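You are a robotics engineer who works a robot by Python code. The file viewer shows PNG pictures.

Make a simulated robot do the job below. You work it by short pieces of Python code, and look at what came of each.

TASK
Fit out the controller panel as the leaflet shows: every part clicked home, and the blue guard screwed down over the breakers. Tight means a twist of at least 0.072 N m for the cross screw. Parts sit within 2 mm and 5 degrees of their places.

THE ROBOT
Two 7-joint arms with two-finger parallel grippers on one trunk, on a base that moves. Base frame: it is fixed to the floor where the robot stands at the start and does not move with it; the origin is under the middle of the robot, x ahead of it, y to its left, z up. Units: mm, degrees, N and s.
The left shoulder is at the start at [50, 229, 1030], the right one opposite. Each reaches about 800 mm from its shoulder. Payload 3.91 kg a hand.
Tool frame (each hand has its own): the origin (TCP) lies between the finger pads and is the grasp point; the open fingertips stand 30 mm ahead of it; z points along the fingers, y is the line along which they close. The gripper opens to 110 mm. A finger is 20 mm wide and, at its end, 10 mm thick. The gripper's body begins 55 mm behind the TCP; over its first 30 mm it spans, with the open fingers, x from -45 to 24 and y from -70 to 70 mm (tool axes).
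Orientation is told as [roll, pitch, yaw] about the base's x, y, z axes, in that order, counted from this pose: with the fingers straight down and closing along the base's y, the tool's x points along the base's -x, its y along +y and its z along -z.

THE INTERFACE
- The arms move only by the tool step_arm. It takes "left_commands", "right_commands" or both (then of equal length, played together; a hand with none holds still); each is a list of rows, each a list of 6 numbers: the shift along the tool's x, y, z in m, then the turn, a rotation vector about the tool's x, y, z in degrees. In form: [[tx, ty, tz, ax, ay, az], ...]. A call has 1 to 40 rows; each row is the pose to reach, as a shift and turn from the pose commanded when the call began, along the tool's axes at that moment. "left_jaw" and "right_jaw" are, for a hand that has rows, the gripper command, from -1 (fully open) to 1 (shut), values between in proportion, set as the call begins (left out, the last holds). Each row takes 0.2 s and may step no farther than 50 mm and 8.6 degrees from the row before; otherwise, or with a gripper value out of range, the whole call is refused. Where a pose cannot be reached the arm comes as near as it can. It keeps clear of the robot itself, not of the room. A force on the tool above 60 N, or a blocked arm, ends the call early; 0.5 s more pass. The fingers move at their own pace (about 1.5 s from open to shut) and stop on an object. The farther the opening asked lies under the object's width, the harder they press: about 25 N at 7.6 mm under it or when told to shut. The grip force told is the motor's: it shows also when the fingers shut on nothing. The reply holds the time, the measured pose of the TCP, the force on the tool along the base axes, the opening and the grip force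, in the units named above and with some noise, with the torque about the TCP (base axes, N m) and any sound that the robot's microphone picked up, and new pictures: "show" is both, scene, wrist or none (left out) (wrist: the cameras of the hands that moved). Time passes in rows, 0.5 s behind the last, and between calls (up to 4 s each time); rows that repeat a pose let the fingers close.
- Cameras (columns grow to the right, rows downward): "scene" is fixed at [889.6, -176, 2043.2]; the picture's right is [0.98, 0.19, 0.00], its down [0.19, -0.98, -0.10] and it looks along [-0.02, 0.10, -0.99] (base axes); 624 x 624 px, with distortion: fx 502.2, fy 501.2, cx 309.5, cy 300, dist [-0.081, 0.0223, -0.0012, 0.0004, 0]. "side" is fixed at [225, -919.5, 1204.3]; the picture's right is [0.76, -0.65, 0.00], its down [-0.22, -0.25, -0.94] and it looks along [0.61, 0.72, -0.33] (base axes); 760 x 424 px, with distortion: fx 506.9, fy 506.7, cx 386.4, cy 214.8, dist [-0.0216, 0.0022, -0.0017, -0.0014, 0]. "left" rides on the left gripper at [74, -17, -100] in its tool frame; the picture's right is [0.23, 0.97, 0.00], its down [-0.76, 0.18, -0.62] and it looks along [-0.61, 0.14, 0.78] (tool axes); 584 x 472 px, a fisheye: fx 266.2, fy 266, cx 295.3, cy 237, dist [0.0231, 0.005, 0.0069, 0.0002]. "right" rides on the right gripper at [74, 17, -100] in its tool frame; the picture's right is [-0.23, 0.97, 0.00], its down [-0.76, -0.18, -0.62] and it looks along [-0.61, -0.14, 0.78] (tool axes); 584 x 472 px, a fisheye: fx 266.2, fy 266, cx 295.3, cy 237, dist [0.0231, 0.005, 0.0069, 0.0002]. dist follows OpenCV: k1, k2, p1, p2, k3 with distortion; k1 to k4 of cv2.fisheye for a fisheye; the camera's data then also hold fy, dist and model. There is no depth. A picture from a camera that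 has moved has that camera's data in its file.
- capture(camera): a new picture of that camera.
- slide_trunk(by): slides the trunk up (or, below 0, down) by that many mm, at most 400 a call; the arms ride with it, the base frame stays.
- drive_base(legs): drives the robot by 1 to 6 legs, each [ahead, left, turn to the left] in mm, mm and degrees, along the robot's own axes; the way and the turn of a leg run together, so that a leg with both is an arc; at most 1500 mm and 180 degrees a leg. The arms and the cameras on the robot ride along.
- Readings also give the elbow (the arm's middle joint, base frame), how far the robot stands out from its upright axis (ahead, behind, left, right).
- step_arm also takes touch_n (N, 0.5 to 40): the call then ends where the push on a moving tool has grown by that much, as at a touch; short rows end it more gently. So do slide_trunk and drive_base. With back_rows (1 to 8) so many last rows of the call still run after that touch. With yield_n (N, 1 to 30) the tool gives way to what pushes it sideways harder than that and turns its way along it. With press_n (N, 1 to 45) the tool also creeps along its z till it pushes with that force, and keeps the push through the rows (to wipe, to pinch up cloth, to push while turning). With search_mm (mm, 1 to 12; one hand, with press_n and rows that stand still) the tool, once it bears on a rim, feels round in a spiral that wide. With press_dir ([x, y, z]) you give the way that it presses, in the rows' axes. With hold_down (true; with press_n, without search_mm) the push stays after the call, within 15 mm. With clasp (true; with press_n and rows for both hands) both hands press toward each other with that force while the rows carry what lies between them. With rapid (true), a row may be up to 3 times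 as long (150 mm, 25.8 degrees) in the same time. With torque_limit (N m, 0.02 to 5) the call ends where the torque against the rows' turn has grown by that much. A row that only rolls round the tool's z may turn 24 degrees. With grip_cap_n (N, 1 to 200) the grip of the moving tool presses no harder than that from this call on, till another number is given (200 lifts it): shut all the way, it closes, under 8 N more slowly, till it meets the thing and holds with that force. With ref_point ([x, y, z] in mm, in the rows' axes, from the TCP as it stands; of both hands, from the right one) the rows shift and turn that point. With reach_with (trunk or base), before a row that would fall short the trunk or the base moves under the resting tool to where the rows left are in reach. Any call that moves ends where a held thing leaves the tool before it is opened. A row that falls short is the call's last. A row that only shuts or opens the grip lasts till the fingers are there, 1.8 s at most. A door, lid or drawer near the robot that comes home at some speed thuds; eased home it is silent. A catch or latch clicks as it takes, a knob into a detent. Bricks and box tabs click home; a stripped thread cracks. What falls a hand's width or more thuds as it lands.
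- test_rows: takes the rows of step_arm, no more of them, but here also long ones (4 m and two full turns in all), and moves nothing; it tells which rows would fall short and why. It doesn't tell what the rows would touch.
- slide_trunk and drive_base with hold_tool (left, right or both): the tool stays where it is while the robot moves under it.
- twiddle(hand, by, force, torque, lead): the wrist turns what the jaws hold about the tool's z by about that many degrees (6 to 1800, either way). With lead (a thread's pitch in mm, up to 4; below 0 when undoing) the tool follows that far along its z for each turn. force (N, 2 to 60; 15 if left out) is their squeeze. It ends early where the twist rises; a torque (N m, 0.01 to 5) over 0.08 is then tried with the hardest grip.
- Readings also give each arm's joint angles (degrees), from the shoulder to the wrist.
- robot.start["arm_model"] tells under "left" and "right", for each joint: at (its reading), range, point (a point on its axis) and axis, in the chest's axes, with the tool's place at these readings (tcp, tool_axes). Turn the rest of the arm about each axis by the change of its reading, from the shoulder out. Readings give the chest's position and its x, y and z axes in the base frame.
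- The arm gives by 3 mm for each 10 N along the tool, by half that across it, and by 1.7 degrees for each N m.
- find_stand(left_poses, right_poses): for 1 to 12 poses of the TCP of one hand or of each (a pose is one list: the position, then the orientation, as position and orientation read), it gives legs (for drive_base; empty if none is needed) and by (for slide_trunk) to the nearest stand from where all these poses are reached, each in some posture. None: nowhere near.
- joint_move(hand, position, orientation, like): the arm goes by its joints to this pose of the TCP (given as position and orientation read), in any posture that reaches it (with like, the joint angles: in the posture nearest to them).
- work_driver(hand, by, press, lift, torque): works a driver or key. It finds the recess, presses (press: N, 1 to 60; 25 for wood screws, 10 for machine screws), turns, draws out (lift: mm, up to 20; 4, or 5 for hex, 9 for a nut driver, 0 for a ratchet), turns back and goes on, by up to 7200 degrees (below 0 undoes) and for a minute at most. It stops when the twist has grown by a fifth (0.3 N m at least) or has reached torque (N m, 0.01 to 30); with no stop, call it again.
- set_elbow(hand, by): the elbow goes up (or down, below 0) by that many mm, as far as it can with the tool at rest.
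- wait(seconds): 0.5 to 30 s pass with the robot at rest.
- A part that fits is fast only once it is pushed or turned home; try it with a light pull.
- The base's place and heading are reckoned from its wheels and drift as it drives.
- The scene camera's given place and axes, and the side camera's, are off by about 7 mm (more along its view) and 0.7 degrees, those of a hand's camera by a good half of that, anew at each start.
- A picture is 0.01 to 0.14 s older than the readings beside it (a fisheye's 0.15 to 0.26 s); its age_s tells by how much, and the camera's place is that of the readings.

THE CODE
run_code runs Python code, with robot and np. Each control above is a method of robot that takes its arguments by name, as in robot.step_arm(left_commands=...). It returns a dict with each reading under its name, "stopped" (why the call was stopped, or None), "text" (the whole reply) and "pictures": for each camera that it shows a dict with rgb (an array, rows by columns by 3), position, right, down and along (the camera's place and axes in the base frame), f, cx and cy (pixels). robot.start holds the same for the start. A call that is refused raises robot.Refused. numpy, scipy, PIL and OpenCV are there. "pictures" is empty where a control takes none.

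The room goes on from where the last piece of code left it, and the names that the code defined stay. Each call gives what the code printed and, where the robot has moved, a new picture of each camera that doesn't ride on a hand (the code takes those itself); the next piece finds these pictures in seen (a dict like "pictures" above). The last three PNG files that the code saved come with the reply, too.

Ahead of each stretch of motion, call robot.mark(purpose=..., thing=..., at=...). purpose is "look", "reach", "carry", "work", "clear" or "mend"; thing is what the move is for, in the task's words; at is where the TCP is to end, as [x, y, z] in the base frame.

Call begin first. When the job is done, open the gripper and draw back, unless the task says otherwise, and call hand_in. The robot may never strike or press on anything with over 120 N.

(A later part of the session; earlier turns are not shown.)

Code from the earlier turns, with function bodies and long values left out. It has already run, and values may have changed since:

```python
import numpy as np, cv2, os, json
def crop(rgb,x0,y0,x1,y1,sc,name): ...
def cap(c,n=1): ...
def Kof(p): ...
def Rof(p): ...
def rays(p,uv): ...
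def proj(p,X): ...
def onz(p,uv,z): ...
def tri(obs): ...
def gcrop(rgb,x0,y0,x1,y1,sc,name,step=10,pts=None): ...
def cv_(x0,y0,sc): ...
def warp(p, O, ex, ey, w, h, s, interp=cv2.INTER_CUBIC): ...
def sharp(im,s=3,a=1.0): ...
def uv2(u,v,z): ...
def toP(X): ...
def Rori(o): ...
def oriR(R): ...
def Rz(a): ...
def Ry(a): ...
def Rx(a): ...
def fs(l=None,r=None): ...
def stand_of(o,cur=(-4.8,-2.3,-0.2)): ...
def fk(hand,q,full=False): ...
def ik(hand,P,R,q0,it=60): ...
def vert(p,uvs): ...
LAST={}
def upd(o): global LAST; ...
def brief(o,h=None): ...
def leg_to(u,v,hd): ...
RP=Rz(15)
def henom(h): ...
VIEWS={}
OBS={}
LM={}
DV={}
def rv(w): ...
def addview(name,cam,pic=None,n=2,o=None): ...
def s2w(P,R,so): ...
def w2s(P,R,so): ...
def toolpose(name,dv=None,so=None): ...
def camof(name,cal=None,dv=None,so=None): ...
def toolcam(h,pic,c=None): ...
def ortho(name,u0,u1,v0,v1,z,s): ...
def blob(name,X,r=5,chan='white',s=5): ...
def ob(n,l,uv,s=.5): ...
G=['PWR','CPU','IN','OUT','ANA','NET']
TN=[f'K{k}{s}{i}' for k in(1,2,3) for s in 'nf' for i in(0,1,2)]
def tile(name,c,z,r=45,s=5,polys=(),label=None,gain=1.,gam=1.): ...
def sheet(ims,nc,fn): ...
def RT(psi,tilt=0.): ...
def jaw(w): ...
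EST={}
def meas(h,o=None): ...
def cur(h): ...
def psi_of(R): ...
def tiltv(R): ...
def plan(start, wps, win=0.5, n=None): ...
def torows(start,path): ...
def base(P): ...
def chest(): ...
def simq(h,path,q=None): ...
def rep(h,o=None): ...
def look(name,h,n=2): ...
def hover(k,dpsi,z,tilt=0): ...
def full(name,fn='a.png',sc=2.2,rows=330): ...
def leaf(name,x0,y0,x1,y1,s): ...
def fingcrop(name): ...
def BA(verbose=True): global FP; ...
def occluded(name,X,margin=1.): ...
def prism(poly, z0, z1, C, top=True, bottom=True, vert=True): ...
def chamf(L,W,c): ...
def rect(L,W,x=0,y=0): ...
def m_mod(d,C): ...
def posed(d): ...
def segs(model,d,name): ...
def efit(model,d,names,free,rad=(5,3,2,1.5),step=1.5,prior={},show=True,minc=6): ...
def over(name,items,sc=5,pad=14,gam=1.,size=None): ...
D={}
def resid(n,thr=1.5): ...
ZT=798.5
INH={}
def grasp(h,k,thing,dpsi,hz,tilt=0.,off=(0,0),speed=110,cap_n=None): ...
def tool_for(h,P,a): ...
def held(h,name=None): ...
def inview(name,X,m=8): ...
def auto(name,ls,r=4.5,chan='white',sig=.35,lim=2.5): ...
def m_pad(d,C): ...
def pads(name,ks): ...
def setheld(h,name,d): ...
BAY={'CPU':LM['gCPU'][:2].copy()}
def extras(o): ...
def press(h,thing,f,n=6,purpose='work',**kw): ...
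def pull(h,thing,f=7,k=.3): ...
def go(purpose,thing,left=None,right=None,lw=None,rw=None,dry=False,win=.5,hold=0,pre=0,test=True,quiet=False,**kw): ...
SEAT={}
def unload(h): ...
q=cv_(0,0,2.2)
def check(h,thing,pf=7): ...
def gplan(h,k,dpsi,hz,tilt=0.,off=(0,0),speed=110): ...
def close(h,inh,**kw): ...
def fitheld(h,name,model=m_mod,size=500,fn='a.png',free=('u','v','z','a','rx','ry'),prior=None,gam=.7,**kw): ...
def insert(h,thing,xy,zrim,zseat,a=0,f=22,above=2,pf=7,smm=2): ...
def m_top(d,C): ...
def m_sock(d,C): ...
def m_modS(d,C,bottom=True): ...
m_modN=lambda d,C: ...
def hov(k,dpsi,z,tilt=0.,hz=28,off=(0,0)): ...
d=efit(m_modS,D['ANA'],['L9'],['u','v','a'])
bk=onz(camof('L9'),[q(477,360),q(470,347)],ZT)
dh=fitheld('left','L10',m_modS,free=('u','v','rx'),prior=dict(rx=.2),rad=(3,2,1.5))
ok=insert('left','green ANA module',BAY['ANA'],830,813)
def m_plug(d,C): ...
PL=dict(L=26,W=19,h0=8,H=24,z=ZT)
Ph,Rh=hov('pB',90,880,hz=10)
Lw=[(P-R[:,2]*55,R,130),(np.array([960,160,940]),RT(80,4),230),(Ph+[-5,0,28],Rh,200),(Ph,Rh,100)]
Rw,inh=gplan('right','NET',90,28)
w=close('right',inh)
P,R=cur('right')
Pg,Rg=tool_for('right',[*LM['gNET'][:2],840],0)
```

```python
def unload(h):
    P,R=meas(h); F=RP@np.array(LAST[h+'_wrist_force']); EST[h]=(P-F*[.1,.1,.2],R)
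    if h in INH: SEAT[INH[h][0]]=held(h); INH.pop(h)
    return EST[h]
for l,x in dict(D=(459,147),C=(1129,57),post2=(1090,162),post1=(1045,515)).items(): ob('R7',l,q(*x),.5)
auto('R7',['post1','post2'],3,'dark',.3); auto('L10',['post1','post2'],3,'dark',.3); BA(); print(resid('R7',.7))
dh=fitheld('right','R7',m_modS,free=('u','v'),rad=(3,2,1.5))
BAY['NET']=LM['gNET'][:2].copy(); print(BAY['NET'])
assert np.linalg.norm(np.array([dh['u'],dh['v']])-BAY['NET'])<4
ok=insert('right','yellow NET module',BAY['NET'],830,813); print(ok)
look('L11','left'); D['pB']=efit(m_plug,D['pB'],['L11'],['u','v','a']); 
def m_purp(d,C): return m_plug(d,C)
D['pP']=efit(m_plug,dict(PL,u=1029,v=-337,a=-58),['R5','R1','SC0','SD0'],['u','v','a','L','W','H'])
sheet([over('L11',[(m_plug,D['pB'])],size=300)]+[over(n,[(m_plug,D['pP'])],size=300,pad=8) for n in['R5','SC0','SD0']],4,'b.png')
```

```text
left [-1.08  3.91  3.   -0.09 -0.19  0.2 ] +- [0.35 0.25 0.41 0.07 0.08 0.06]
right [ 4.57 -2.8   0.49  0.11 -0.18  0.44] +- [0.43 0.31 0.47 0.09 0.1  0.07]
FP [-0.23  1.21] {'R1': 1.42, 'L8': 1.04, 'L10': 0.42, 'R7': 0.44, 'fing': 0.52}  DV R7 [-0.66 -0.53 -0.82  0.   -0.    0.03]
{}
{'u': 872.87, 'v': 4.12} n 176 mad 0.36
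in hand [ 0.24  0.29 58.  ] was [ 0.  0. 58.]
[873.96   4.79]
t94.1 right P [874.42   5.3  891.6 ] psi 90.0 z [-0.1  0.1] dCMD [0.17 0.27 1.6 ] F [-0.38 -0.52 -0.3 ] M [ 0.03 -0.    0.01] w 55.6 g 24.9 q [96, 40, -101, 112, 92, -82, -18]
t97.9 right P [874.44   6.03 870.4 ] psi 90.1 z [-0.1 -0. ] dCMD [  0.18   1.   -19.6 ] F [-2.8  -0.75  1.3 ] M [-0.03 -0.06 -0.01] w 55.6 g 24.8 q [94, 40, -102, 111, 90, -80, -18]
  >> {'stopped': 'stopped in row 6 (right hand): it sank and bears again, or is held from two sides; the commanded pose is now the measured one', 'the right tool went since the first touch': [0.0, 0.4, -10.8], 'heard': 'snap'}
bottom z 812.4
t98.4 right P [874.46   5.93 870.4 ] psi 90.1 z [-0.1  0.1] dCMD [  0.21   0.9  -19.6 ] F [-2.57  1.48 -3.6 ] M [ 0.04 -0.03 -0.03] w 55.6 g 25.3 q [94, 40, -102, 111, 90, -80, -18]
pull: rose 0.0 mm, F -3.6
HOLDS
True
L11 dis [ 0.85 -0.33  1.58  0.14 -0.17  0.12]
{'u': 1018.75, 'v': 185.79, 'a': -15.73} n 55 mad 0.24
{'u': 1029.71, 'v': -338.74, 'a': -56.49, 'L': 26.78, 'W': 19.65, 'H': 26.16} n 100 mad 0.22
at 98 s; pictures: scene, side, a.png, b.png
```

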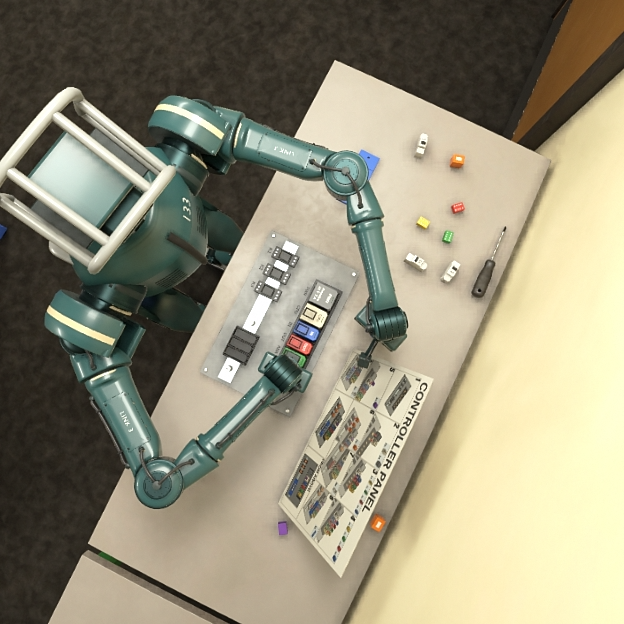

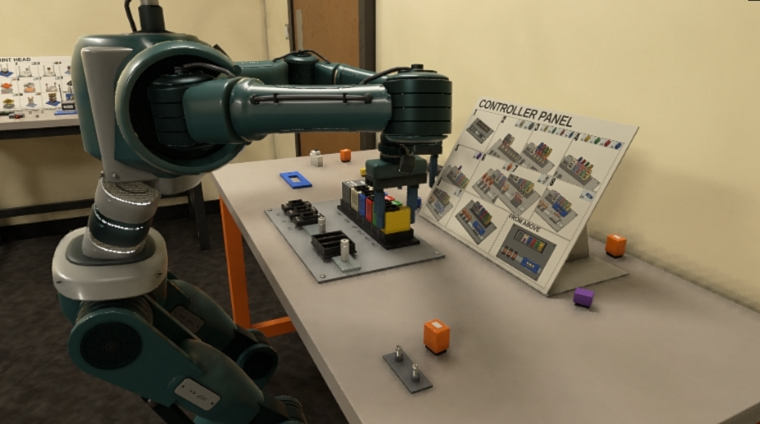

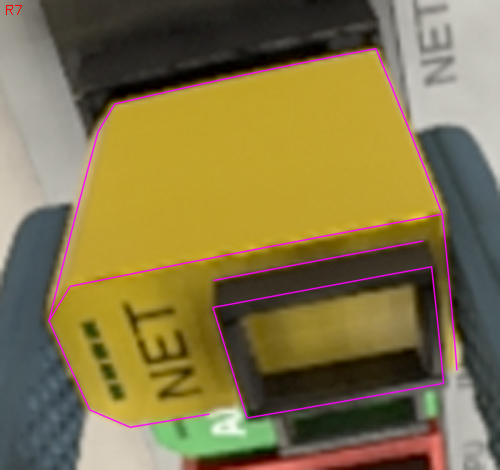

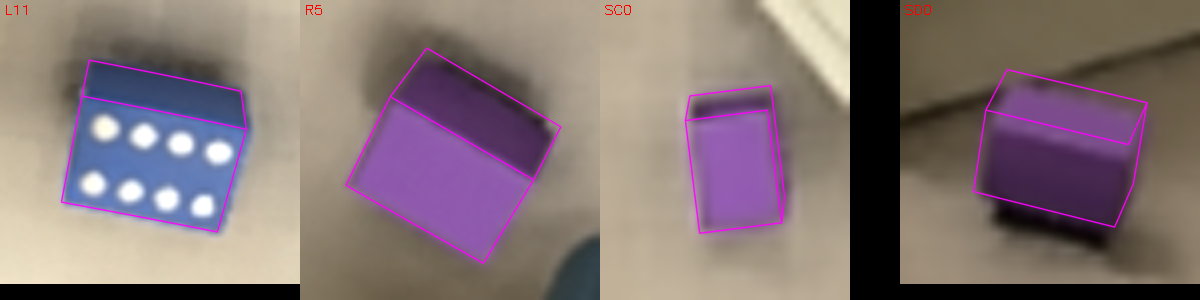

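```python
D['pP'].update(PL); D['pP']=efit(m_plug,D['pP'],['R5','R1','SC0','SD0'],['u','v','a'])
P,R=unload('right'); Ph,Rh=hov('pP',90,884,-15,hz=11.5)
Rw=[(P+[0,0,52],R,130),(np.array([945,-290,935]),RT(48,-11),230),(Ph-Rh[:,2]*20,Rh,200),(Ph,Rh,100)]
Lw,inh=gplan('left','pB',90,10,speed=90)
o=go('reach','blue plug (left hand) and purple plug (right hand)',Lw,Rw,lw=44,rw=68,pre=dict(right=2))
robot.mark(purpose='reach',thing='blue plug',at=base(cur('left')[0]))
w=close('left',inh); assert 23<w<28
SOCK={k:np.array([BAY[k][0]-10.7,BAY[k][1]]) for k in G[1:]}
P,R=cur('left'); Pg,Rg=tool_for('left',[*SOCK['IN'],887],0)
o=go('carry','blue plug',[(P+[-8,0,75],R,150),(Pg+[45,20,25],RT(86),200),(Pg+[0,0,16],Rg,160),(Pg,Rg,70)])
look('L12','left'); full('L12')
```

```text
{'u': 1030.79, 'v': -338.61, 'a': -56.87} n 95 mad 0.45
t103.1 left P [1017.49  185.78  839.6 ] psi 74.1 z [0.12 0.07] dCMD [-1.26 -0.02  1.1 ] F [-0.51 -0.03 -0.2 ] M [ 0.02  0.01 -0.01] w 43.5 g 0.1 q [89, 9, -102, 61, -85, 79, -55]
t103.1 right P [1014.34 -349.58  886.  ] psi 33.0 z [12.45  7.88] dCMD [ 0.15 -0.13  2.  ] F [ 0.24  0.27 -0.4 ] M [-0.02  0.01  0.02] w 67.5 g 0.1 q [91, 62, -98, 62, 102, -72, -35]
t103.9 left P [1017.46  185.87  839.6 ] psi 74.1 z [0.12 0.07] dCMD [-1.29  0.08  1.1 ] F [0.5  0.45 0.4 ] M [-0.01  0.02  0.03] w 25.6 g 25.0 q [88, 9, -102, 61, -85, 79, -55]
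t106.4 left P [862.16 108.64 927.6 ] psi 89.9 z [0.  0.1] dCMD [-0.69 -0.61  0.6 ] F [ 0.58  0.16 -0.1 ] M [-0.01 -0.    0.02] w 25.6 g 24.7 q [100, 10, -97, 96, -81, 84, -6]
L12 dis [ 0.52  1.62  0.92 -0.09 -0.17  0.29]
at 106 s; pictures: scene, side, a.png
```

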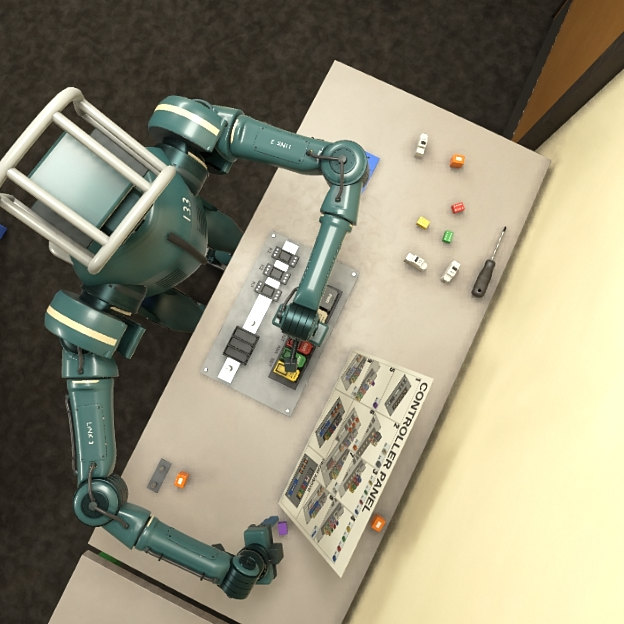

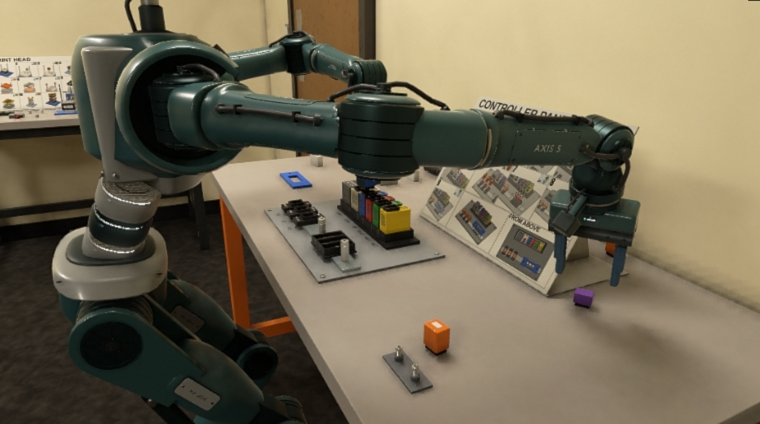

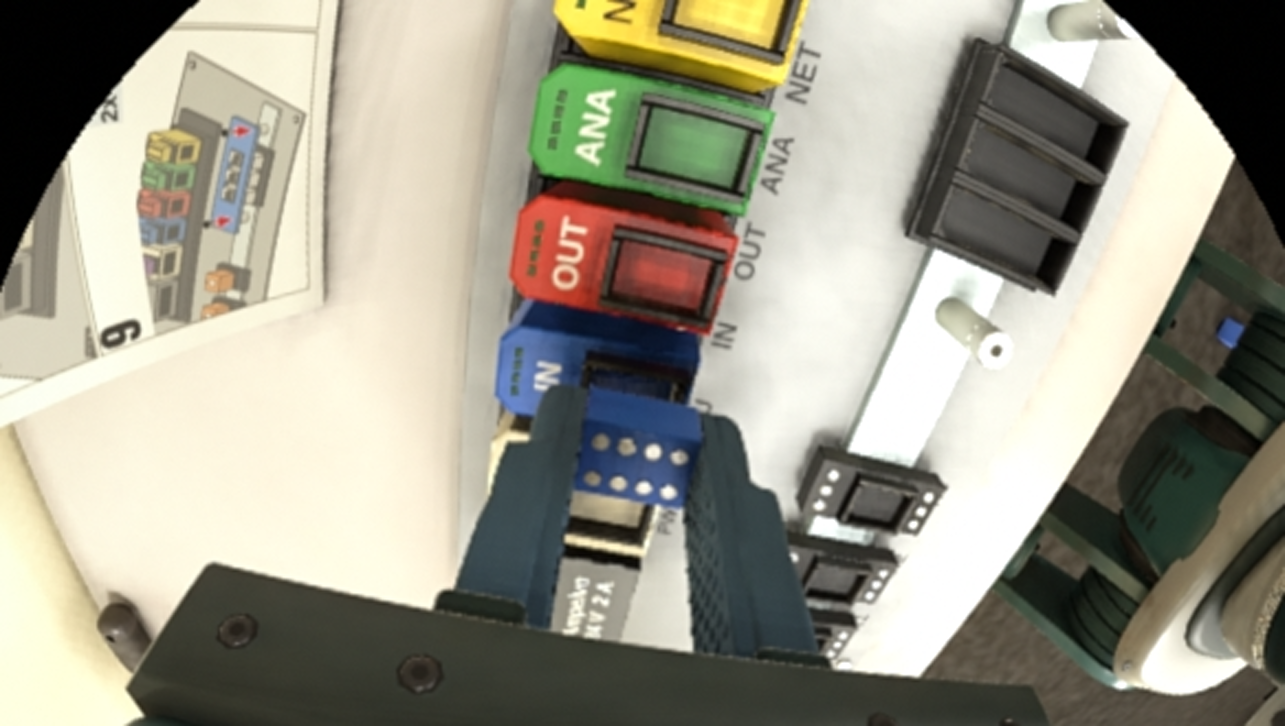

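```python
ob('L12','post1',q(995,350)); auto('L12',['post1'],3,'dark',.3); ob('L12','leafBL',q(324,303),.8); print(auto('L12',TN[12:]+TN[6:9],lim=3.5)); BA()
def dots(name,d,sx=5.6,sy=5.):
    P,R=posed(d); p=camof(name); L=np.array([[x*sx,y*sy,d['H']] for y in(-1,1) for x in(-1.5,-.5,.5,1.5)]); X=P+L@R.T; Y=[]
    for x in X:
        uv=blob(name,x,2.8,'white',8); Y.append(onz(p,uv,x[2])[0])
    Y=np.array(Y); c=Y.mean(0); A=np.linalg.lstsq(L[:,:2],(Y-c)[:,:2],rcond=None)[0]
    a=np.degrees(np.arctan2(A[0,1]-A[1,0],A[0,0]+A[1,1])); res=np.abs(L[:,:2]@A-(Y-c)[:,:2]).max()
    print('dots',c,'shift',(c-X.mean(0))[:2],'a %.2f'%a,'scale',np.linalg.norm(A,axis=1)*[sx,sy],'res %.2f'%res); return c,a
dots('L11',D['pB']); c,a=dots('L12',held('left','L12'))
def sockfit(name,k,free=('u','v')):
    d=efit(lambda d,C: prism(rect(d['sl'],d['sw'],d['sx']),60,66,C,bottom=False,vert=False),dict(D[k],u=BAY[k][0],v=BAY[k][1],z=813,a=0),[name],list(free),rad=(2.5,2,1.5),show=False)
    print(k,'socket',np.array([d['u']-10.7,d['v']]),'shift',np.array([d['u'],d['v']])-BAY[k]); return np.array([d['u']-10.7,d['v']])
sockfit('L12','OUT'); sockfit('L12','ANA'); sockfit('L8','CPU'); sockfit('L8','IN')
def rp(xy,L,W,a=0): return (rect(L,W)@Rz(a)[:2,:2].T+np.array(xy)[:2])
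sheet([tile('L12',(868,75),879,48,7,[rp(SOCK[k],28.7,20.7) for k in('IN','OUT','ANA')],gam=.7),over('L12',[(m_plug,held('left','L12'))],size=600,gam=.6,pad=20)],2,'a.png')
```

```text
[('K3n0', [-0.2, -0.2]), ('K3n1', [-0.2, 0.1]), ('K3n2', [0.2, -0.3]), ('K3f0', [0.1, -0.1]), ('K3f1', [0.3, -0.4]), ('K3f2', [0.1, -0.4]), ('K2n0', [-0.0, -0.2]), ('K2n1', [0.1, -0.2]), ('K2n2', [-0.1, 0.2])]
left [-1.05  3.93  3.01 -0.08 -0.2   0.19] +- [0.35 0.24 0.41 0.07 0.08 0.06]
right [ 4.57 -2.8   0.49  0.11 -0.18  0.44] +- [0.43 0.31 0.47 0.09 0.1  0.07]
FP [-0.23  1.21] {'R1': 1.42, 'L10': 0.43, 'R7': 0.42, 'L12': 0.36, 'fing': 0.51}  DV L12 [ 0.01  0.14  0.02  0.01 -0.01  0.02]
dots [1018.12  186.2   822.5 ] shift [-0.62  0.41] a -16.38 scale [6.03 5.04] res 0.09
dots [861.18 109.36 911.16] shift [-0.19  0.82] a 0.09 scale [5.95 5.14] res 0.17
OUT socket [863.18  74.9 ] shift [0.14 0.61]
ANA socket [862.76  40.1 ] shift [-0.44  0.68]
CPU socket [862.83 149.54] shift [ 0.11 -0.32]
IN socket [863.34 110.33] shift [0.49 1.08]
at 106 s; pictures: a.png
```

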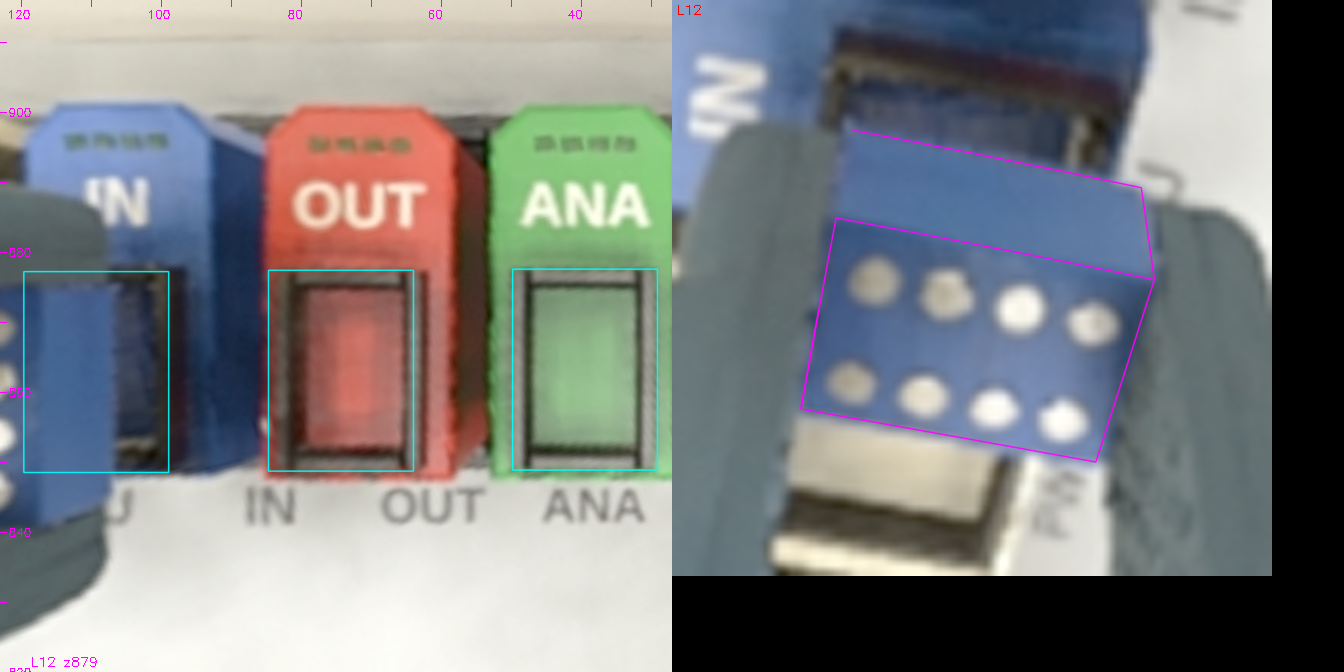

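```python
dots.__defaults__=(6.,5.)
def fitplug(h,name):
    d=held(h,name); c,a=dots(name,dict(d,H=24.8)); d['u'],d['v']=c[:2]; setheld(h,name,d); return d
dh=fitplug('left','L12')
SOCK['IN']=np.array([863.2,109.6]); SOCK['OUT']=np.array([863.1,74.6]); SOCK['ANA']=np.array([863.0,39.8]); SOCK['CPU']=np.array([862.8,149.6])
ok=insert('left','blue plug',SOCK['IN'],879,873,f=18,pf=5); print(ok)
for k,l,a in(('pY','plugY',-5),('pG','plugG',92),('pR','plugR',45)):
    D[k]=efit(m_plug,dict(PL,u=LM[l][0],v=LM[l][1],a=a),['L2','L9','SC0'],['u','v','a']); dots('L2',dict(D[k],H=24.8))
sheet([over(n,[(m_plug,D[k])],size=250,pad=8) for n in('L2','SC0') for k in('pY','pG','pR')],3,'a.png')
```

```text
dots [861.27 108.84 911.96] shift [-0.1  0.3] a 0.10 scale [5.91 5.1 ] res 0.17
in hand [-0.29  0.12 40.  ] was [ 0.  0. 40.]
t107.1 left P [862.65 109.91 920.5 ] psi 89.8 z [0.  0.1] dCMD [-0.67  0.61 -0.5 ] F [-0.81 -0.84 -0.1 ] M [-0.01  0.02  0.02] w 25.6 g 24.7 q [99, 10, -98, 95, -82, 83, -6]
t110.5 left P [863.47 111.48 912.8 ] psi 90.1 z [-0.1 -0.2] dCMD [ 0.15  2.17 -8.2 ] F [-2.73 -0.63  2.9 ] M [-0.01  0.04 -0.01] w 25.6 g 25.1 q [98, 10, -98, 96, -82, 82, -6]
  >> {'stopped': 'stopped in row 6 (left hand): it sank and bears again, or is held from two sides; the commanded pose is now the measured one', 'the left tool went since the first touch': [0.0, 0.2, -5.8], 'heard': 'snap'}
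bottom z 872.8
t111.0 left P [863.49 111.38 912.9 ] psi 90.1 z [-0.1 -0.2] dCMD [ 0.17  2.08 -8.1 ] F [-1.26 -0.34 -5.3 ] M [-0.01  0.02 -0.04] w 25.6 g 25.3 q [98, 10, -98, 96, -82, 82, -6]
pull: rose 0.1 mm, F -5.3
HOLDS
True
{'u': 1017.44, 'v': 488.3, 'a': -3.72} n 75 mad 0.46
dots [1016.93  488.1   823.3 ] shift [-0.51 -0.2 ] a -4.51 scale [5.92 4.96] res 0.30
{'u': 1088.99, 'v': 483.76, 'a': 96.88} n 103 mad 0.48
dots [1089.19  483.53  823.3 ] shift [ 0.2  -0.23] a 96.78 scale [6.01 5.08] res 0.11
{'u': 1080.9, 'v': 565.38, 'a': 44.07} n 81 mad 0.24
dots [1081.8   564.46  823.3 ] shift [ 0.9  -0.92] a 43.24 scale [5.97 5.  ] res 0.15
at 111 s; pictures: scene, side, a.png
```

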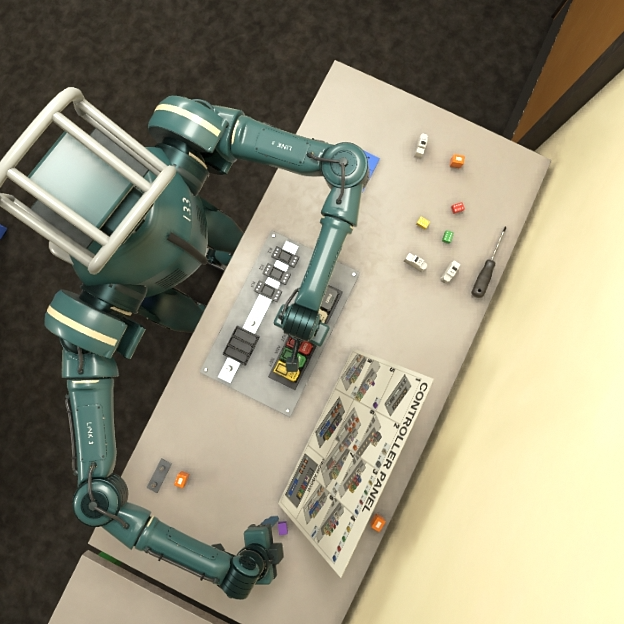

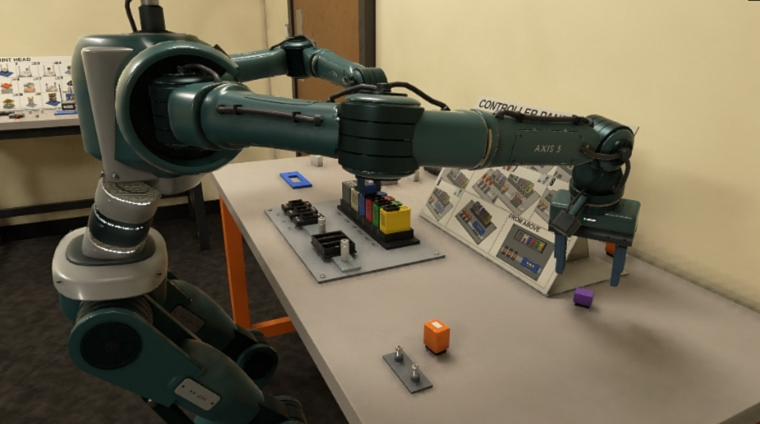

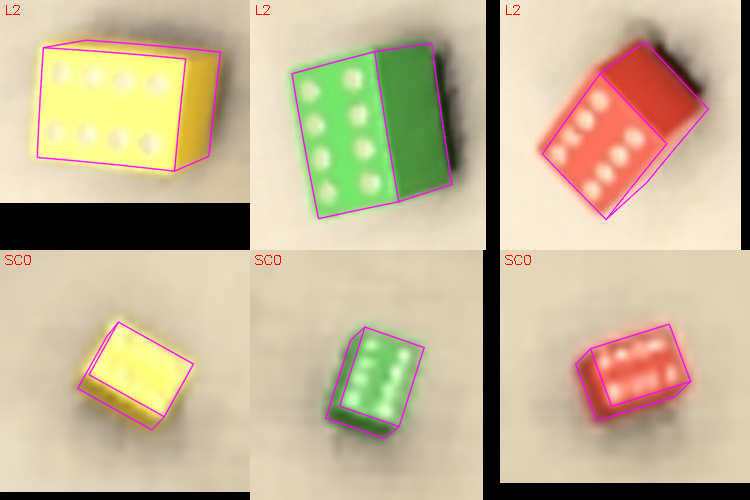

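```python
NV={'left':12,'right':7}
def nlook(h):
    NV[h]+=1; n=h[0].upper()+str(NV[h]); look(n,h); return n
def regpanel(n):
    g=auto(n,['post1','post2'],3,'dark',.3,lim=3)+auto(n,TN,lim=3)+auto(n,['A','B','C','D'],5.5,'white',.6,lim=2)*0
    for l in 'ABCD': OBS.pop((n,l),None)
    BA(False); print(n,'marks',len(g),'DV',DV[n],'resid',resid(n,.8))
def fetch_plug(k,thing,sock,tilt):
    hz=10+abs(np.sin(np.radians(tilt)))*7; off=(0,-7*np.tan(np.radians(tilt)))
    P,R=unload('left'); Ph,Rh=hov(k,90,878,tilt,hz=hz,off=off); a=D[k]['a']+90
    o=go('reach',thing,[(P+[0,0,35],R,130),(Ph-Rh[:,2]*25+[-20,-30,12],RT(a-(a-90)*.08,tilt*.92),230),(Ph,Rh,110)],lw=44,pre=2)
    n=nlook('left'); c,aa=dots(n,dict(D[k],H=24.8)); d=dict(D[k],u=c[0],v=c[1],a=aa); im=[over(n,[(m_plug,d)],size=350)]
    sheet(im,1,'a.png'); assert np.hypot(d['u']-D[k]['u'],d['v']-D[k]['v'])<4 and abs(aa-D[k]['a'])<3
    D[k]=d; Lw,inh=gplan('left',k,90,hz,tilt,off=off,speed=90)
    o=go('reach',thing,Lw,win=.4); w=close('left',inh); assert 23<w<28
    P,R=cur('left'); Pg,Rg=tool_for('left',[*SOCK[sock],887],0)
    o=go('carry',thing,[(P+[-15,-10,75],R,160),(Pg+[30,45,32],RT(90+(a-90)*.08,tilt),230),(Pg+[0,0,22],Rg,160),(Pg,Rg,70)])
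    n=nlook('left'); regpanel(n); d=fitplug('left',n)
    sheet(im+[tile(n,(866,SOCK[sock][1]-15),879,40,6,[rp(SOCK[s],28.7,20.7) for s in SOCK],gam=.7),over(n,[(m_plug,d)],size=450,gam=.6,pad=20)],3,'a.png')
    return n,d
for k,c in(('pY',(1017.2,488.2,-4.2)),('pG',(1089.1,483.6,96.8)),('pR',(1081.4,565,43.6))): D[k].update(zip('uva',c))
n,d=fetch_plug('pR','red plug','OUT',15)
```

```text
t115.8 left P [1069.84  574.57  877.2 ] psi 133.7 z [ 10.05 -10.91] dCMD [-0.34 -2.2  -0.8 ] F [-0.97 -0.26  0.  ] M [-0.    0.01  0.04] w 43.9 g 0.0 q [88, 45, -94, 43, -75, 75, -51]
L13 dis [ 0.33  1.64  1.33 -0.09 -0.27  0.1 ]
dots [1080.18  563.62  823.3 ] shift [-1.22 -1.38] a 43.78 scale [5.99 4.97] res 0.09
t117.1 left P [1076.9  568.7  838.3] psi 133.6 z [ 10.56 -10.69] dCMD [ 0.79  0.83 -0.99] F [-0.28 -0.49  0.5 ] M [-0.02  0.01  0.03] w 43.9 g 0.0 q [83, 42, -93, 38, -75, 72, -53]
t117.9 left P [1076.97  568.82  838.4 ] psi 133.6 z [ 10.56 -10.69] dCMD [ 0.87  0.95 -0.89] F [ 0.12 -0.07 -0.1 ] M [ 0.03 -0.    0.  ] w 25.5 g 24.9 q [83, 42, -93, 38, -75, 72, -53]
t122.1 left P [863.1   81.57 926.9 ] psi 89.7 z [  0.2  -14.64] dCMD [-0.    1.08 -0.89] F [-0.54  0.48  0.  ] M [0.04 0.02 0.  ] w 25.5 g 25.2 q [97, 14, -95, 99, -82, 71, -7]
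L14 dis [-0.88  1.12 -0.91  0.02  0.02  0.08]
L14 marks 5 DV [-0.73 -0.22 -0.17 -0.02  0.01  0.  ] resid {}
dots [861.87  76.8  911.05] shift [0.02 0.75] a -0.88 scale [5.95 5.28] res 0.56
in hand [-5.51  0.1  40.75] was [-4.87 -0.   40.92]
at 122 s; pictures: scene, side, a.png
```

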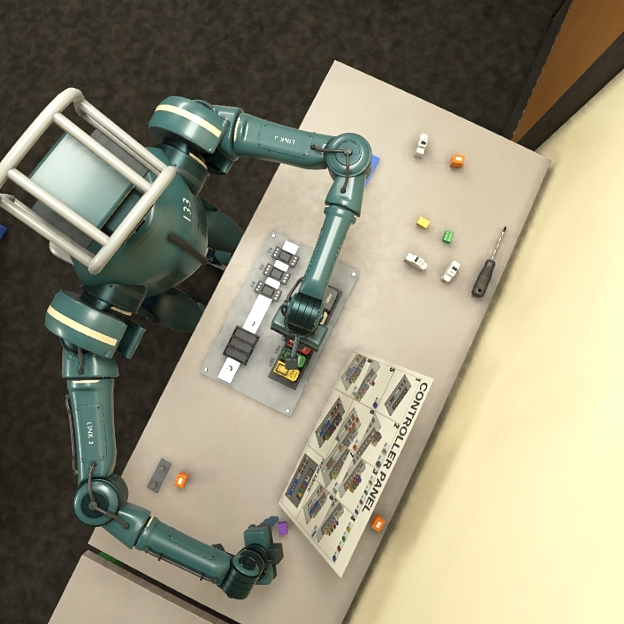

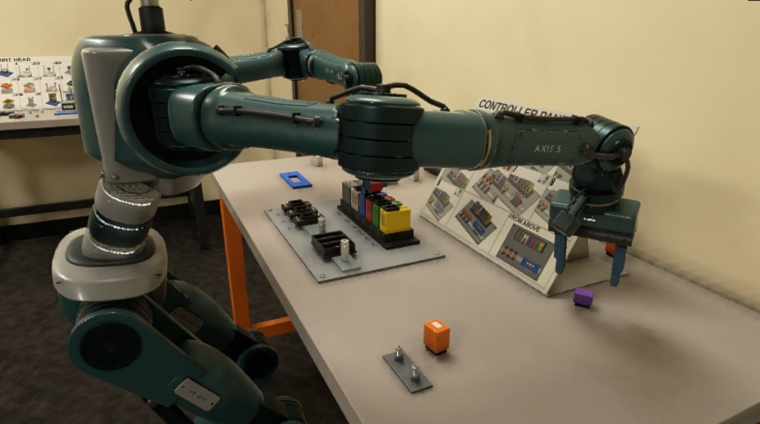

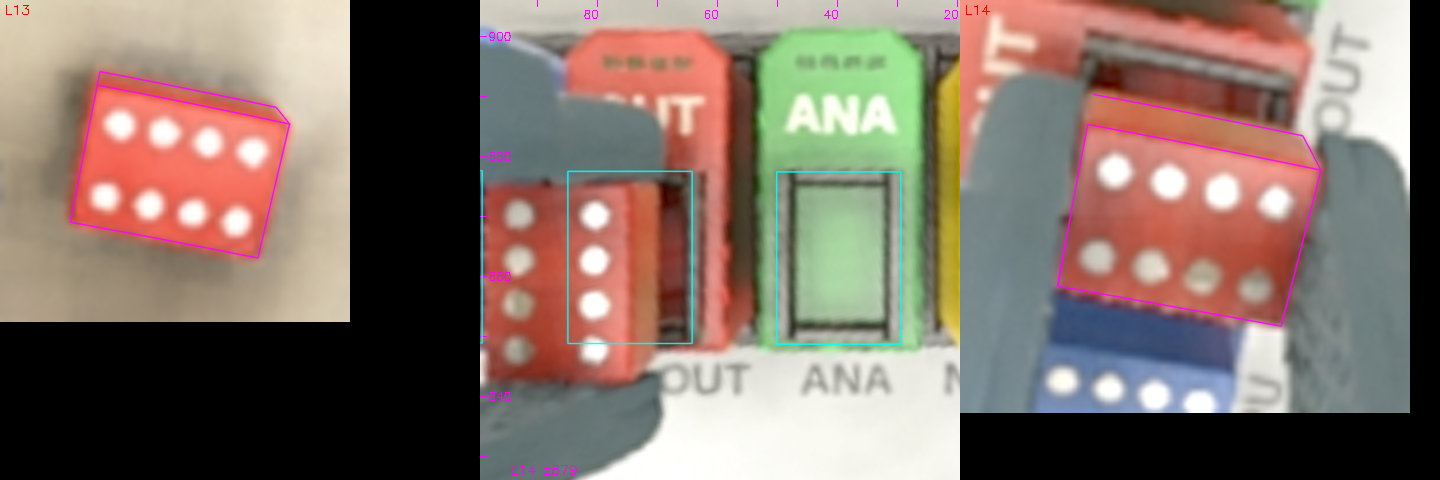

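```python
SOCK['NET']=sockfit(n,'NET'); SOCK['ANA']=(SOCK['ANA']+sockfit(n,'ANA'))/2
ok=insert('left','red plug',SOCK['OUT'],879,873,f=18,pf=5); print(ok)
assert ok
n,d=fetch_plug('pG','green plug','ANA',10)
```

```text
NET socket [863.44   5.05] shift [0.17 0.27]
ANA socket [863.62  39.33] shift [ 0.42 -0.08]
t122.9 left P [864.05  79.96 921.  ] psi 90.1 z [ -0.25 -15.02] dCMD [ 0.85  0.13 -0.79] F [-0.12 -0.34  1.4 ] M [-0.02  0.    0.02] w 25.5 g 25.3 q [96, 14, -96, 98, -82, 70, -7]
t125.9 left P [862.95  80.18 913.2 ] psi 90.1 z [  0.13 -15.12] dCMD [-0.25  0.36 -8.59] F [0.48 0.54 1.  ] M [ 0.02 -0.03 -0.02] w 25.5 g 24.8 q [96, 14, -96, 99, -84, 69, -6]
  >> {'stopped': 'stopped in row 6 (left hand): it sank and bears again, or is held from two sides; the commanded pose is now the measured one', 'the left tool went since the first touch': [-0.4, -0.2, -5.9], 'heard': 'snap'}
bottom z 872.4
t126.6 left P [863.07  80.11 913.2 ] psi 90.3 z [  0.25 -14.92] dCMD [-0.13  0.29 -8.59] F [-0.19 -0.46 -5.6 ] M [ 0.05 -0.02 -0.02] w 25.5 g 25.2 q [96, 14, -96, 99, -84, 69, -6]
pull: rose 0.0 mm, F -5.6
HOLDS
True
t131.7 left P [1079.68  481.45  876.3 ] psi -173.3 z [9.71 0.94] dCMD [ 1.31 -0.87 -1.7 ] F [-0.62 -0.37 -0.3 ] M [ 0.01 -0.03  0.  ] w 43.8 g 0.1 q [93, 39, -103, 59, -86, 72, 26]
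L15 dis [-0.55  0.91 -0.42 -0.04 -0.09  0.05]
dots [1087.98  482.81  823.3 ] shift [-1.12 -0.79] a 96.67 scale [6.15 5.04] res 0.20
t133.0 left P [1083.67  482.    839.2 ] psi -173.3 z [9.81 0.95] dCMD [-0.36 -0.35 -0.06] F [ 0.13 -0.48 -0.4 ] M [-0.    0.01 -0.03] w 43.8 g 0.0 q [89, 37, -103, 55, -86, 69, 24]
t133.8 left P [1083.6   481.88  839.2 ] psi -173.3 z [9.81 0.95] dCMD [-0.43 -0.47 -0.06] F [-0.76  0.52  0.4 ] M [-0.    0.01  0.03] w 26.0 g 25.0 q [89, 37, -103, 55, -86, 69, 24]
t138.2 left P [864.42  43.41 926.9 ] psi 90.2 z [ 0.13 -9.85] dCMD [ 1.11 -0.14 -0.86] F [ 1.03  0.79 -0.4 ] M [-0.01  0.01  0.  ] w 26.0 g 24.7 q [98, 4, -95, 90, -81, 76, -5]
L16 dis [ 1.1   0.17 -0.58 -0.01  0.02  0.23]
L16 marks 3 DV [-1.28 -0.15  0.49  0.01  0.05  0.02] resid {}
dots [863.04  38.61 911.8 ] shift [-0.05 -0.21] a 1.43 scale [5.94 5.19] res 0.59
in hand [-2.91  0.07 40.88] was [-3.16 -0.   40.83]
at 138 s; pictures: scene, side, a.png
```

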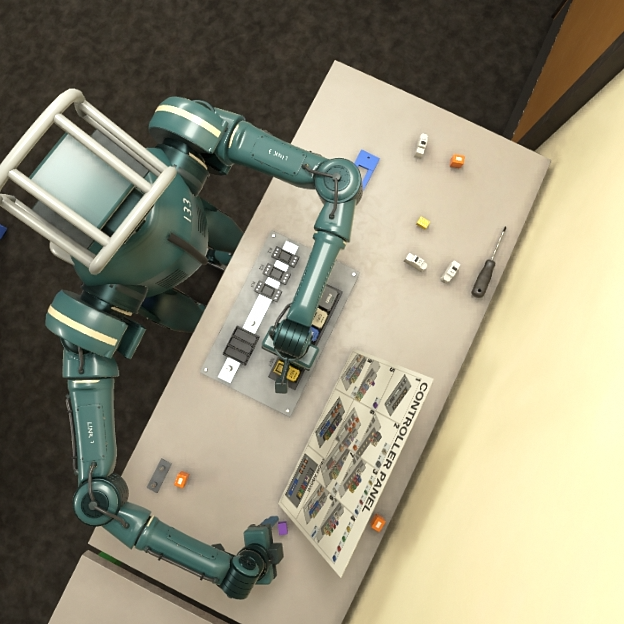

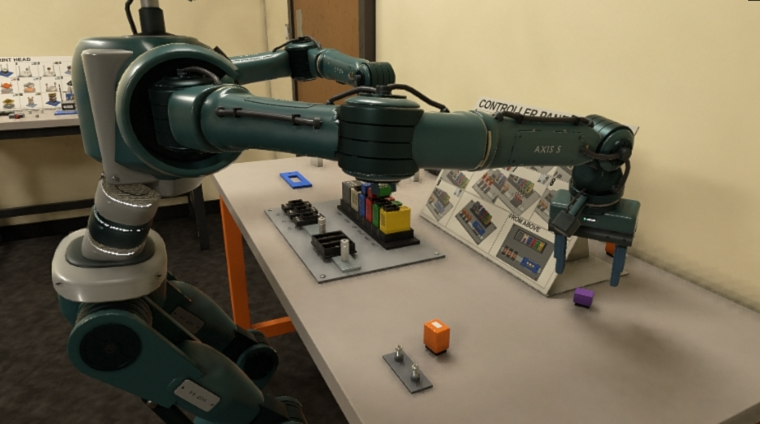

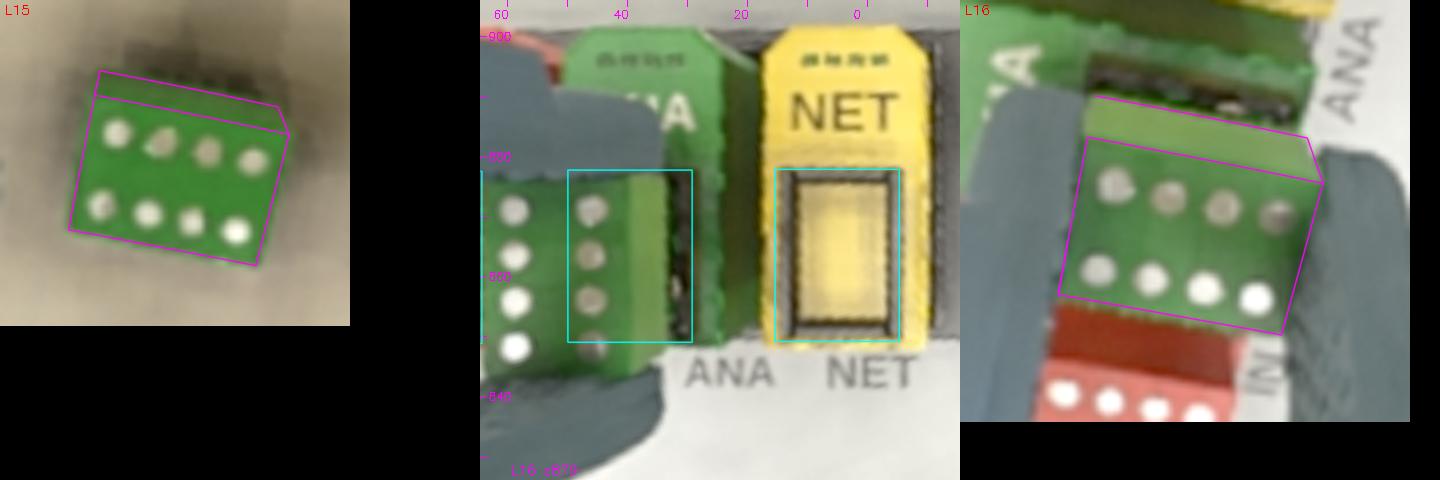

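```python
SOCK['NET']=(SOCK['NET']+sockfit(n,'NET'))/2
ok=insert('left','green plug',SOCK['ANA'],879,873,f=18,pf=5); print(ok)
assert ok
_dots=dots
def dots(name,d,sx=6.,sy=5.):
    p=VIEWS[name]['pic']; keep=p['rgb']; p['rgb']=np.repeat(keep.min(2,keepdims=True),3,2)
    try: return _dots(name,d,sx,sy)
    finally: p['rgb']=keep
n,d=fetch_plug('pY','yellow plug','NET',0)
```

```text
NET socket [863.71   4.42] shift [ 0.44 -0.36]
t139.1 left P [864.43  44.14 922.  ] psi 89.8 z [-0.03 -9.85] dCMD [1.06 0.33 0.24] F [ 0.7  -1.06 -0.2 ] M [-0.01  0.02  0.  ] w 26.0 g 24.8 q [98, 4, -96, 90, -82, 75, -6]
t147.9 left P [862.98  45.3  914.1 ] psi 90.0 z [ -0.2  -10.34] dCMD [-0.4   1.5  -7.66] F [-1.84  1.06 -0.5 ] M [0.1  0.09 0.02] w 26.0 g 24.7 q [96, 4, -96, 90, -82, 74, -6]
  >> {'stopped': 'stopped in row 6 (left hand): it sank and bears again, or is held from two sides; the commanded pose is now the measured one', 'the left tool went since the first touch': [0.3, -0.1, -5.4], 'heard': 'snap'}
bottom z 873.4
t148.4 left P [862.96  45.4  914.1 ] psi 90.0 z [ -0.1  -10.44] dCMD [-0.42  1.59 -7.66] F [-1.42  1.07 -1.1 ] M [ 0.    0.06 -0.03] w 26.0 g 25.9 q [96, 4, -96, 90, -83, 74, -5]
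pull: rose 0.0 mm, F -1.1
CHECK
False
Traceback (most recent call last):
  File "code46", line 4, in <module>
    assert ok
           ^^
AssertionError
at 148 s; pictures: scene, side
```

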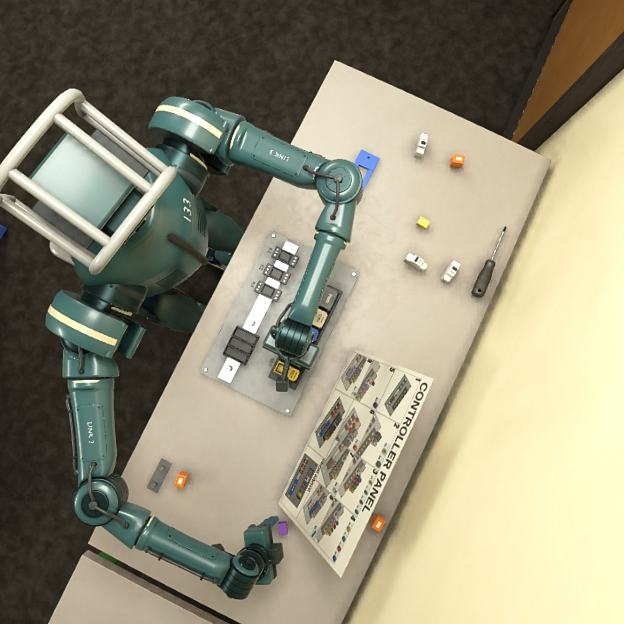

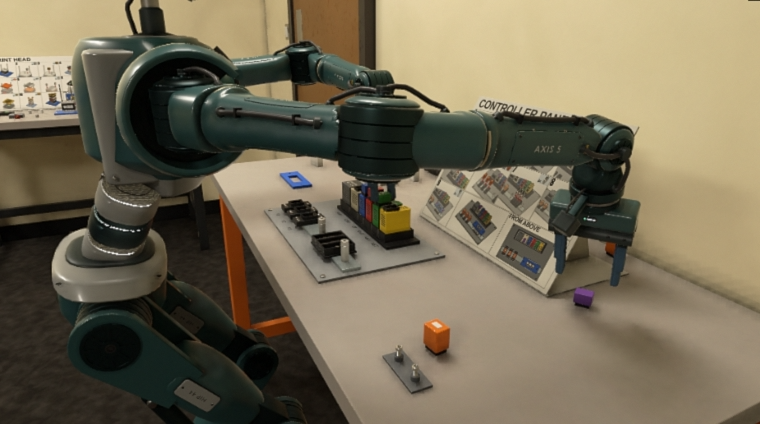

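```python
assert check('left','green plug',6)
_dots=dots
def dots(name,d,sx=6.,sy=5.):
    p=VIEWS[name]['pic']; keep=p['rgb']; p['rgb']=np.repeat(keep.min(2,keepdims=True),3,2)
    try: return _dots(name,d,sx,sy)
    finally: p['rgb']=keep
n,d=fetch_plug('pY','yellow plug','NET',0)
```

```text
t149.1 left P [863.01  45.2  914.3 ] psi 90.0 z [ -0.1  -10.24] dCMD [-0.37  1.4  -7.46] F [-0.47  0.6  -7.7 ] M [ 0.03 -0.02  0.01] w 26.0 g 25.4 q [96, 4, -96, 90, -83, 74, -5]
pull: rose 0.2 mm, F -7.7
HOLDS
t154.2 left P [1019.34  486.4   876.2 ] psi 85.7 z [ 0.2  -0.01] dCMD [ 2.14 -1.8  -1.8 ] F [0.57 0.98 0.2 ] M [-0.01 -0.04 -0.01] w 43.8 g 0.0 q [93, 46, -100, 69, -85, 83, -72]
L17 dis [-0.13  0.86  0.77 -0.04 -0.16  0.29]
dots [1017.15  487.42  823.3 ] shift [-0.05 -0.78] a -5.35 scale [6.04 5.01] res 0.18
t155.5 left P [1016.72  486.94  838.7 ] psi 84.6 z [-0.02 -0.2 ] dCMD [-0.44 -0.49  0.2 ] F [ 0.62  0.37 -0.5 ] M [-0.04 -0.02  0.  ] w 43.8 g 0.0 q [89, 46, -101, 68, -86, 79, -74]
t156.3 left P [1016.72  486.94  838.7 ] psi 84.6 z [-0.02 -0.2 ] dCMD [-0.44 -0.49  0.2 ] F [-0.1   0.39  0.1 ] M [-0.03  0.01 -0.02] w 25.6 g 25.4 q [89, 46, -101, 68, -86, 79, -74]
t160.4 left P [862.51   6.87 930.3 ] psi 89.8 z [ 0.2 -0.3] dCMD [-1.06  2.13  3.3 ] F [-0.59 -0.88 -0.3 ] M [-0.02 -0.01 -0.01] w 25.6 g 25.0 q [99, -9, -96, 75, -79, 85, -7]
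L18 dis [ 1.51  0.53  0.45 -0.02  0.01  0.18]
L18 marks 2 DV [ 0.08 -0.78 -0.49 -0.03 -0.02  0.02] resid {}
dots [862.34   5.27 914.39] shift [-0.04  0.02] a 0.11 scale [5.91 5.01] res 0.15
in hand [-0.16  0.14 40.  ] was [ 0.  0. 40.]
at 160 s; pictures: scene, side, a.png
```

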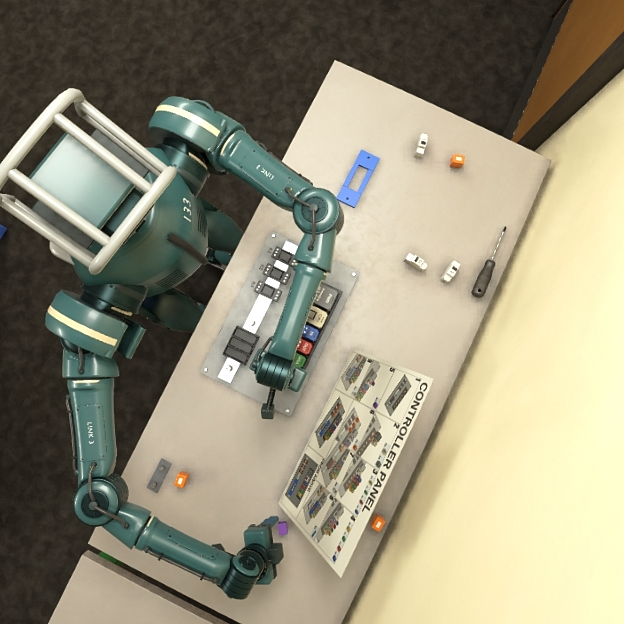

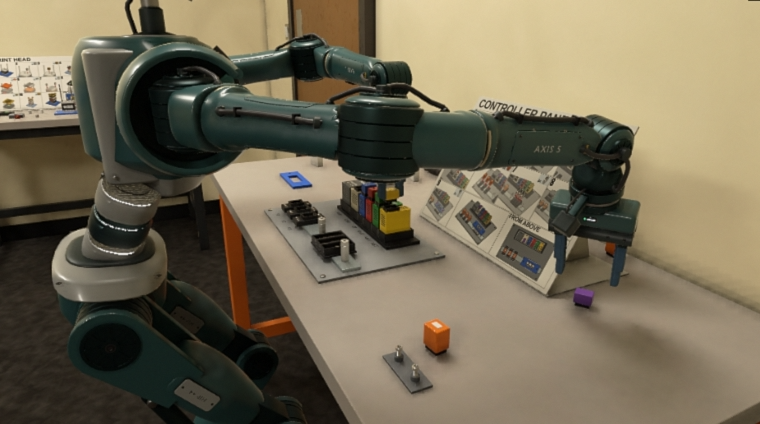

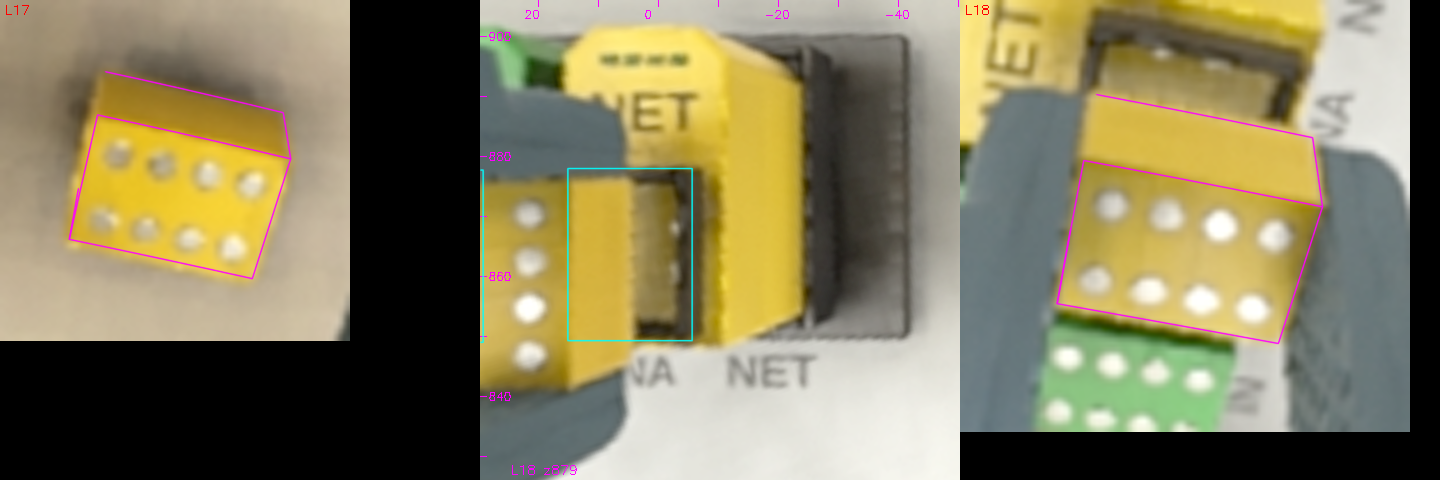

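```python
SOCK['NET']=np.array([863.4,4.9])
ok=insert('left','yellow plug',SOCK['NET'],879,873,f=18,pf=7); print(ok)
n=nlook('right'); D['pP']=efit(m_plug,D['pP'],[n],['u','v','a'])
RL=dict(L=28,W=22,h0=8,H=39,z=ZT)
D['r2']=efit(m_plug,dict(RL,u=761,v=-342,a=90),['R2','R5','R1','SC0','SD0'],['u','v','a','L','W','h0','H'])
RL.update({k:D['r2'][k] for k in('L','W','h0','H')})
D['r3']=efit(m_plug,dict(RL,u=LM['relay3top'][0],v=LM['relay3top'][1],a=90),['R5','SC0','SD0'],['u','v','a'])
D['r1']=efit(m_plug,dict(RL,u=LM['relay1top'][0],v=LM['relay1top'][1],a=15),['L13','L17','SC0','SD0'],['u','v','a'])
sheet([over(n,[(m_plug,D['pP'])],size=280)]+[over(m,[(m_plug,D[k])],size=280,pad=8) for k,ms in(('r2',['R2','R5','SC0','SD0']),('r3',['R5','SC0','SD0']),('r1',['L13','SC0'])) for m in ms],5,'a.png')
full(n,'b.png')
```

```text
t161.4 left P [862.57   4.71 921.6 ] psi 89.7 z [0.  0.2] dCMD [-0.97 -0.03  0.6 ] F [0.33 0.3  0.4 ] M [-0.   -0.03 -0.03] w 25.6 g 24.8 q [98, -10, -97, 74, -80, 85, -7]
t164.8 left P [862.87   4.38 911.7 ] psi 89.8 z [-0.1  0.3] dCMD [-0.67 -0.37 -9.3 ] F [-0.01  1.96  2.  ] M [0.06 0.07 0.04] w 25.6 g 25.6 q [98, -10, -97, 74, -80, 84, -7]
  >> {'stopped': 'stopped in row 6 (left hand): it sank and bears again, or is held from two sides; the commanded pose is now the measured one', 'the left tool went since the first touch': [-0.1, -0.3, -5.7], 'heard': 'snap'}
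bottom z 871.7
t165.3 left P [862.99   4.31 911.8 ] psi 89.7 z [-0.2  0.3] dCMD [-0.55 -0.44 -9.2 ] F [-1.03  1.9  -4.6 ] M [0.05 0.05 0.01] w 25.6 g 24.9 q [98, -10, -97, 74, -80, 84, -7]
pull: rose 0.1 mm, F -4.6
HOLDS
True
R8 dis [ 0.77 -0.54  1.03 -0.05 -0.02 -0.22]
{'u': 1029.67, 'v': -337.74, 'a': -55.2} n 55 mad 0.30
{'u': 762.12, 'v': -341.44, 'a': 97.44, 'L': 27.82, 'W': 20.77, 'h0': 6.15, 'H': 39.31} n 186 mad 0.34
{'u': 1227.08, 'v': -225.61, 'a': 89.78} n 58 mad 0.23
{'u': 1027.88, 'v': 674.34, 'a': 17.53} n 27 mad 0.33
at 165 s; pictures: scene, side, a.png, b.png
```

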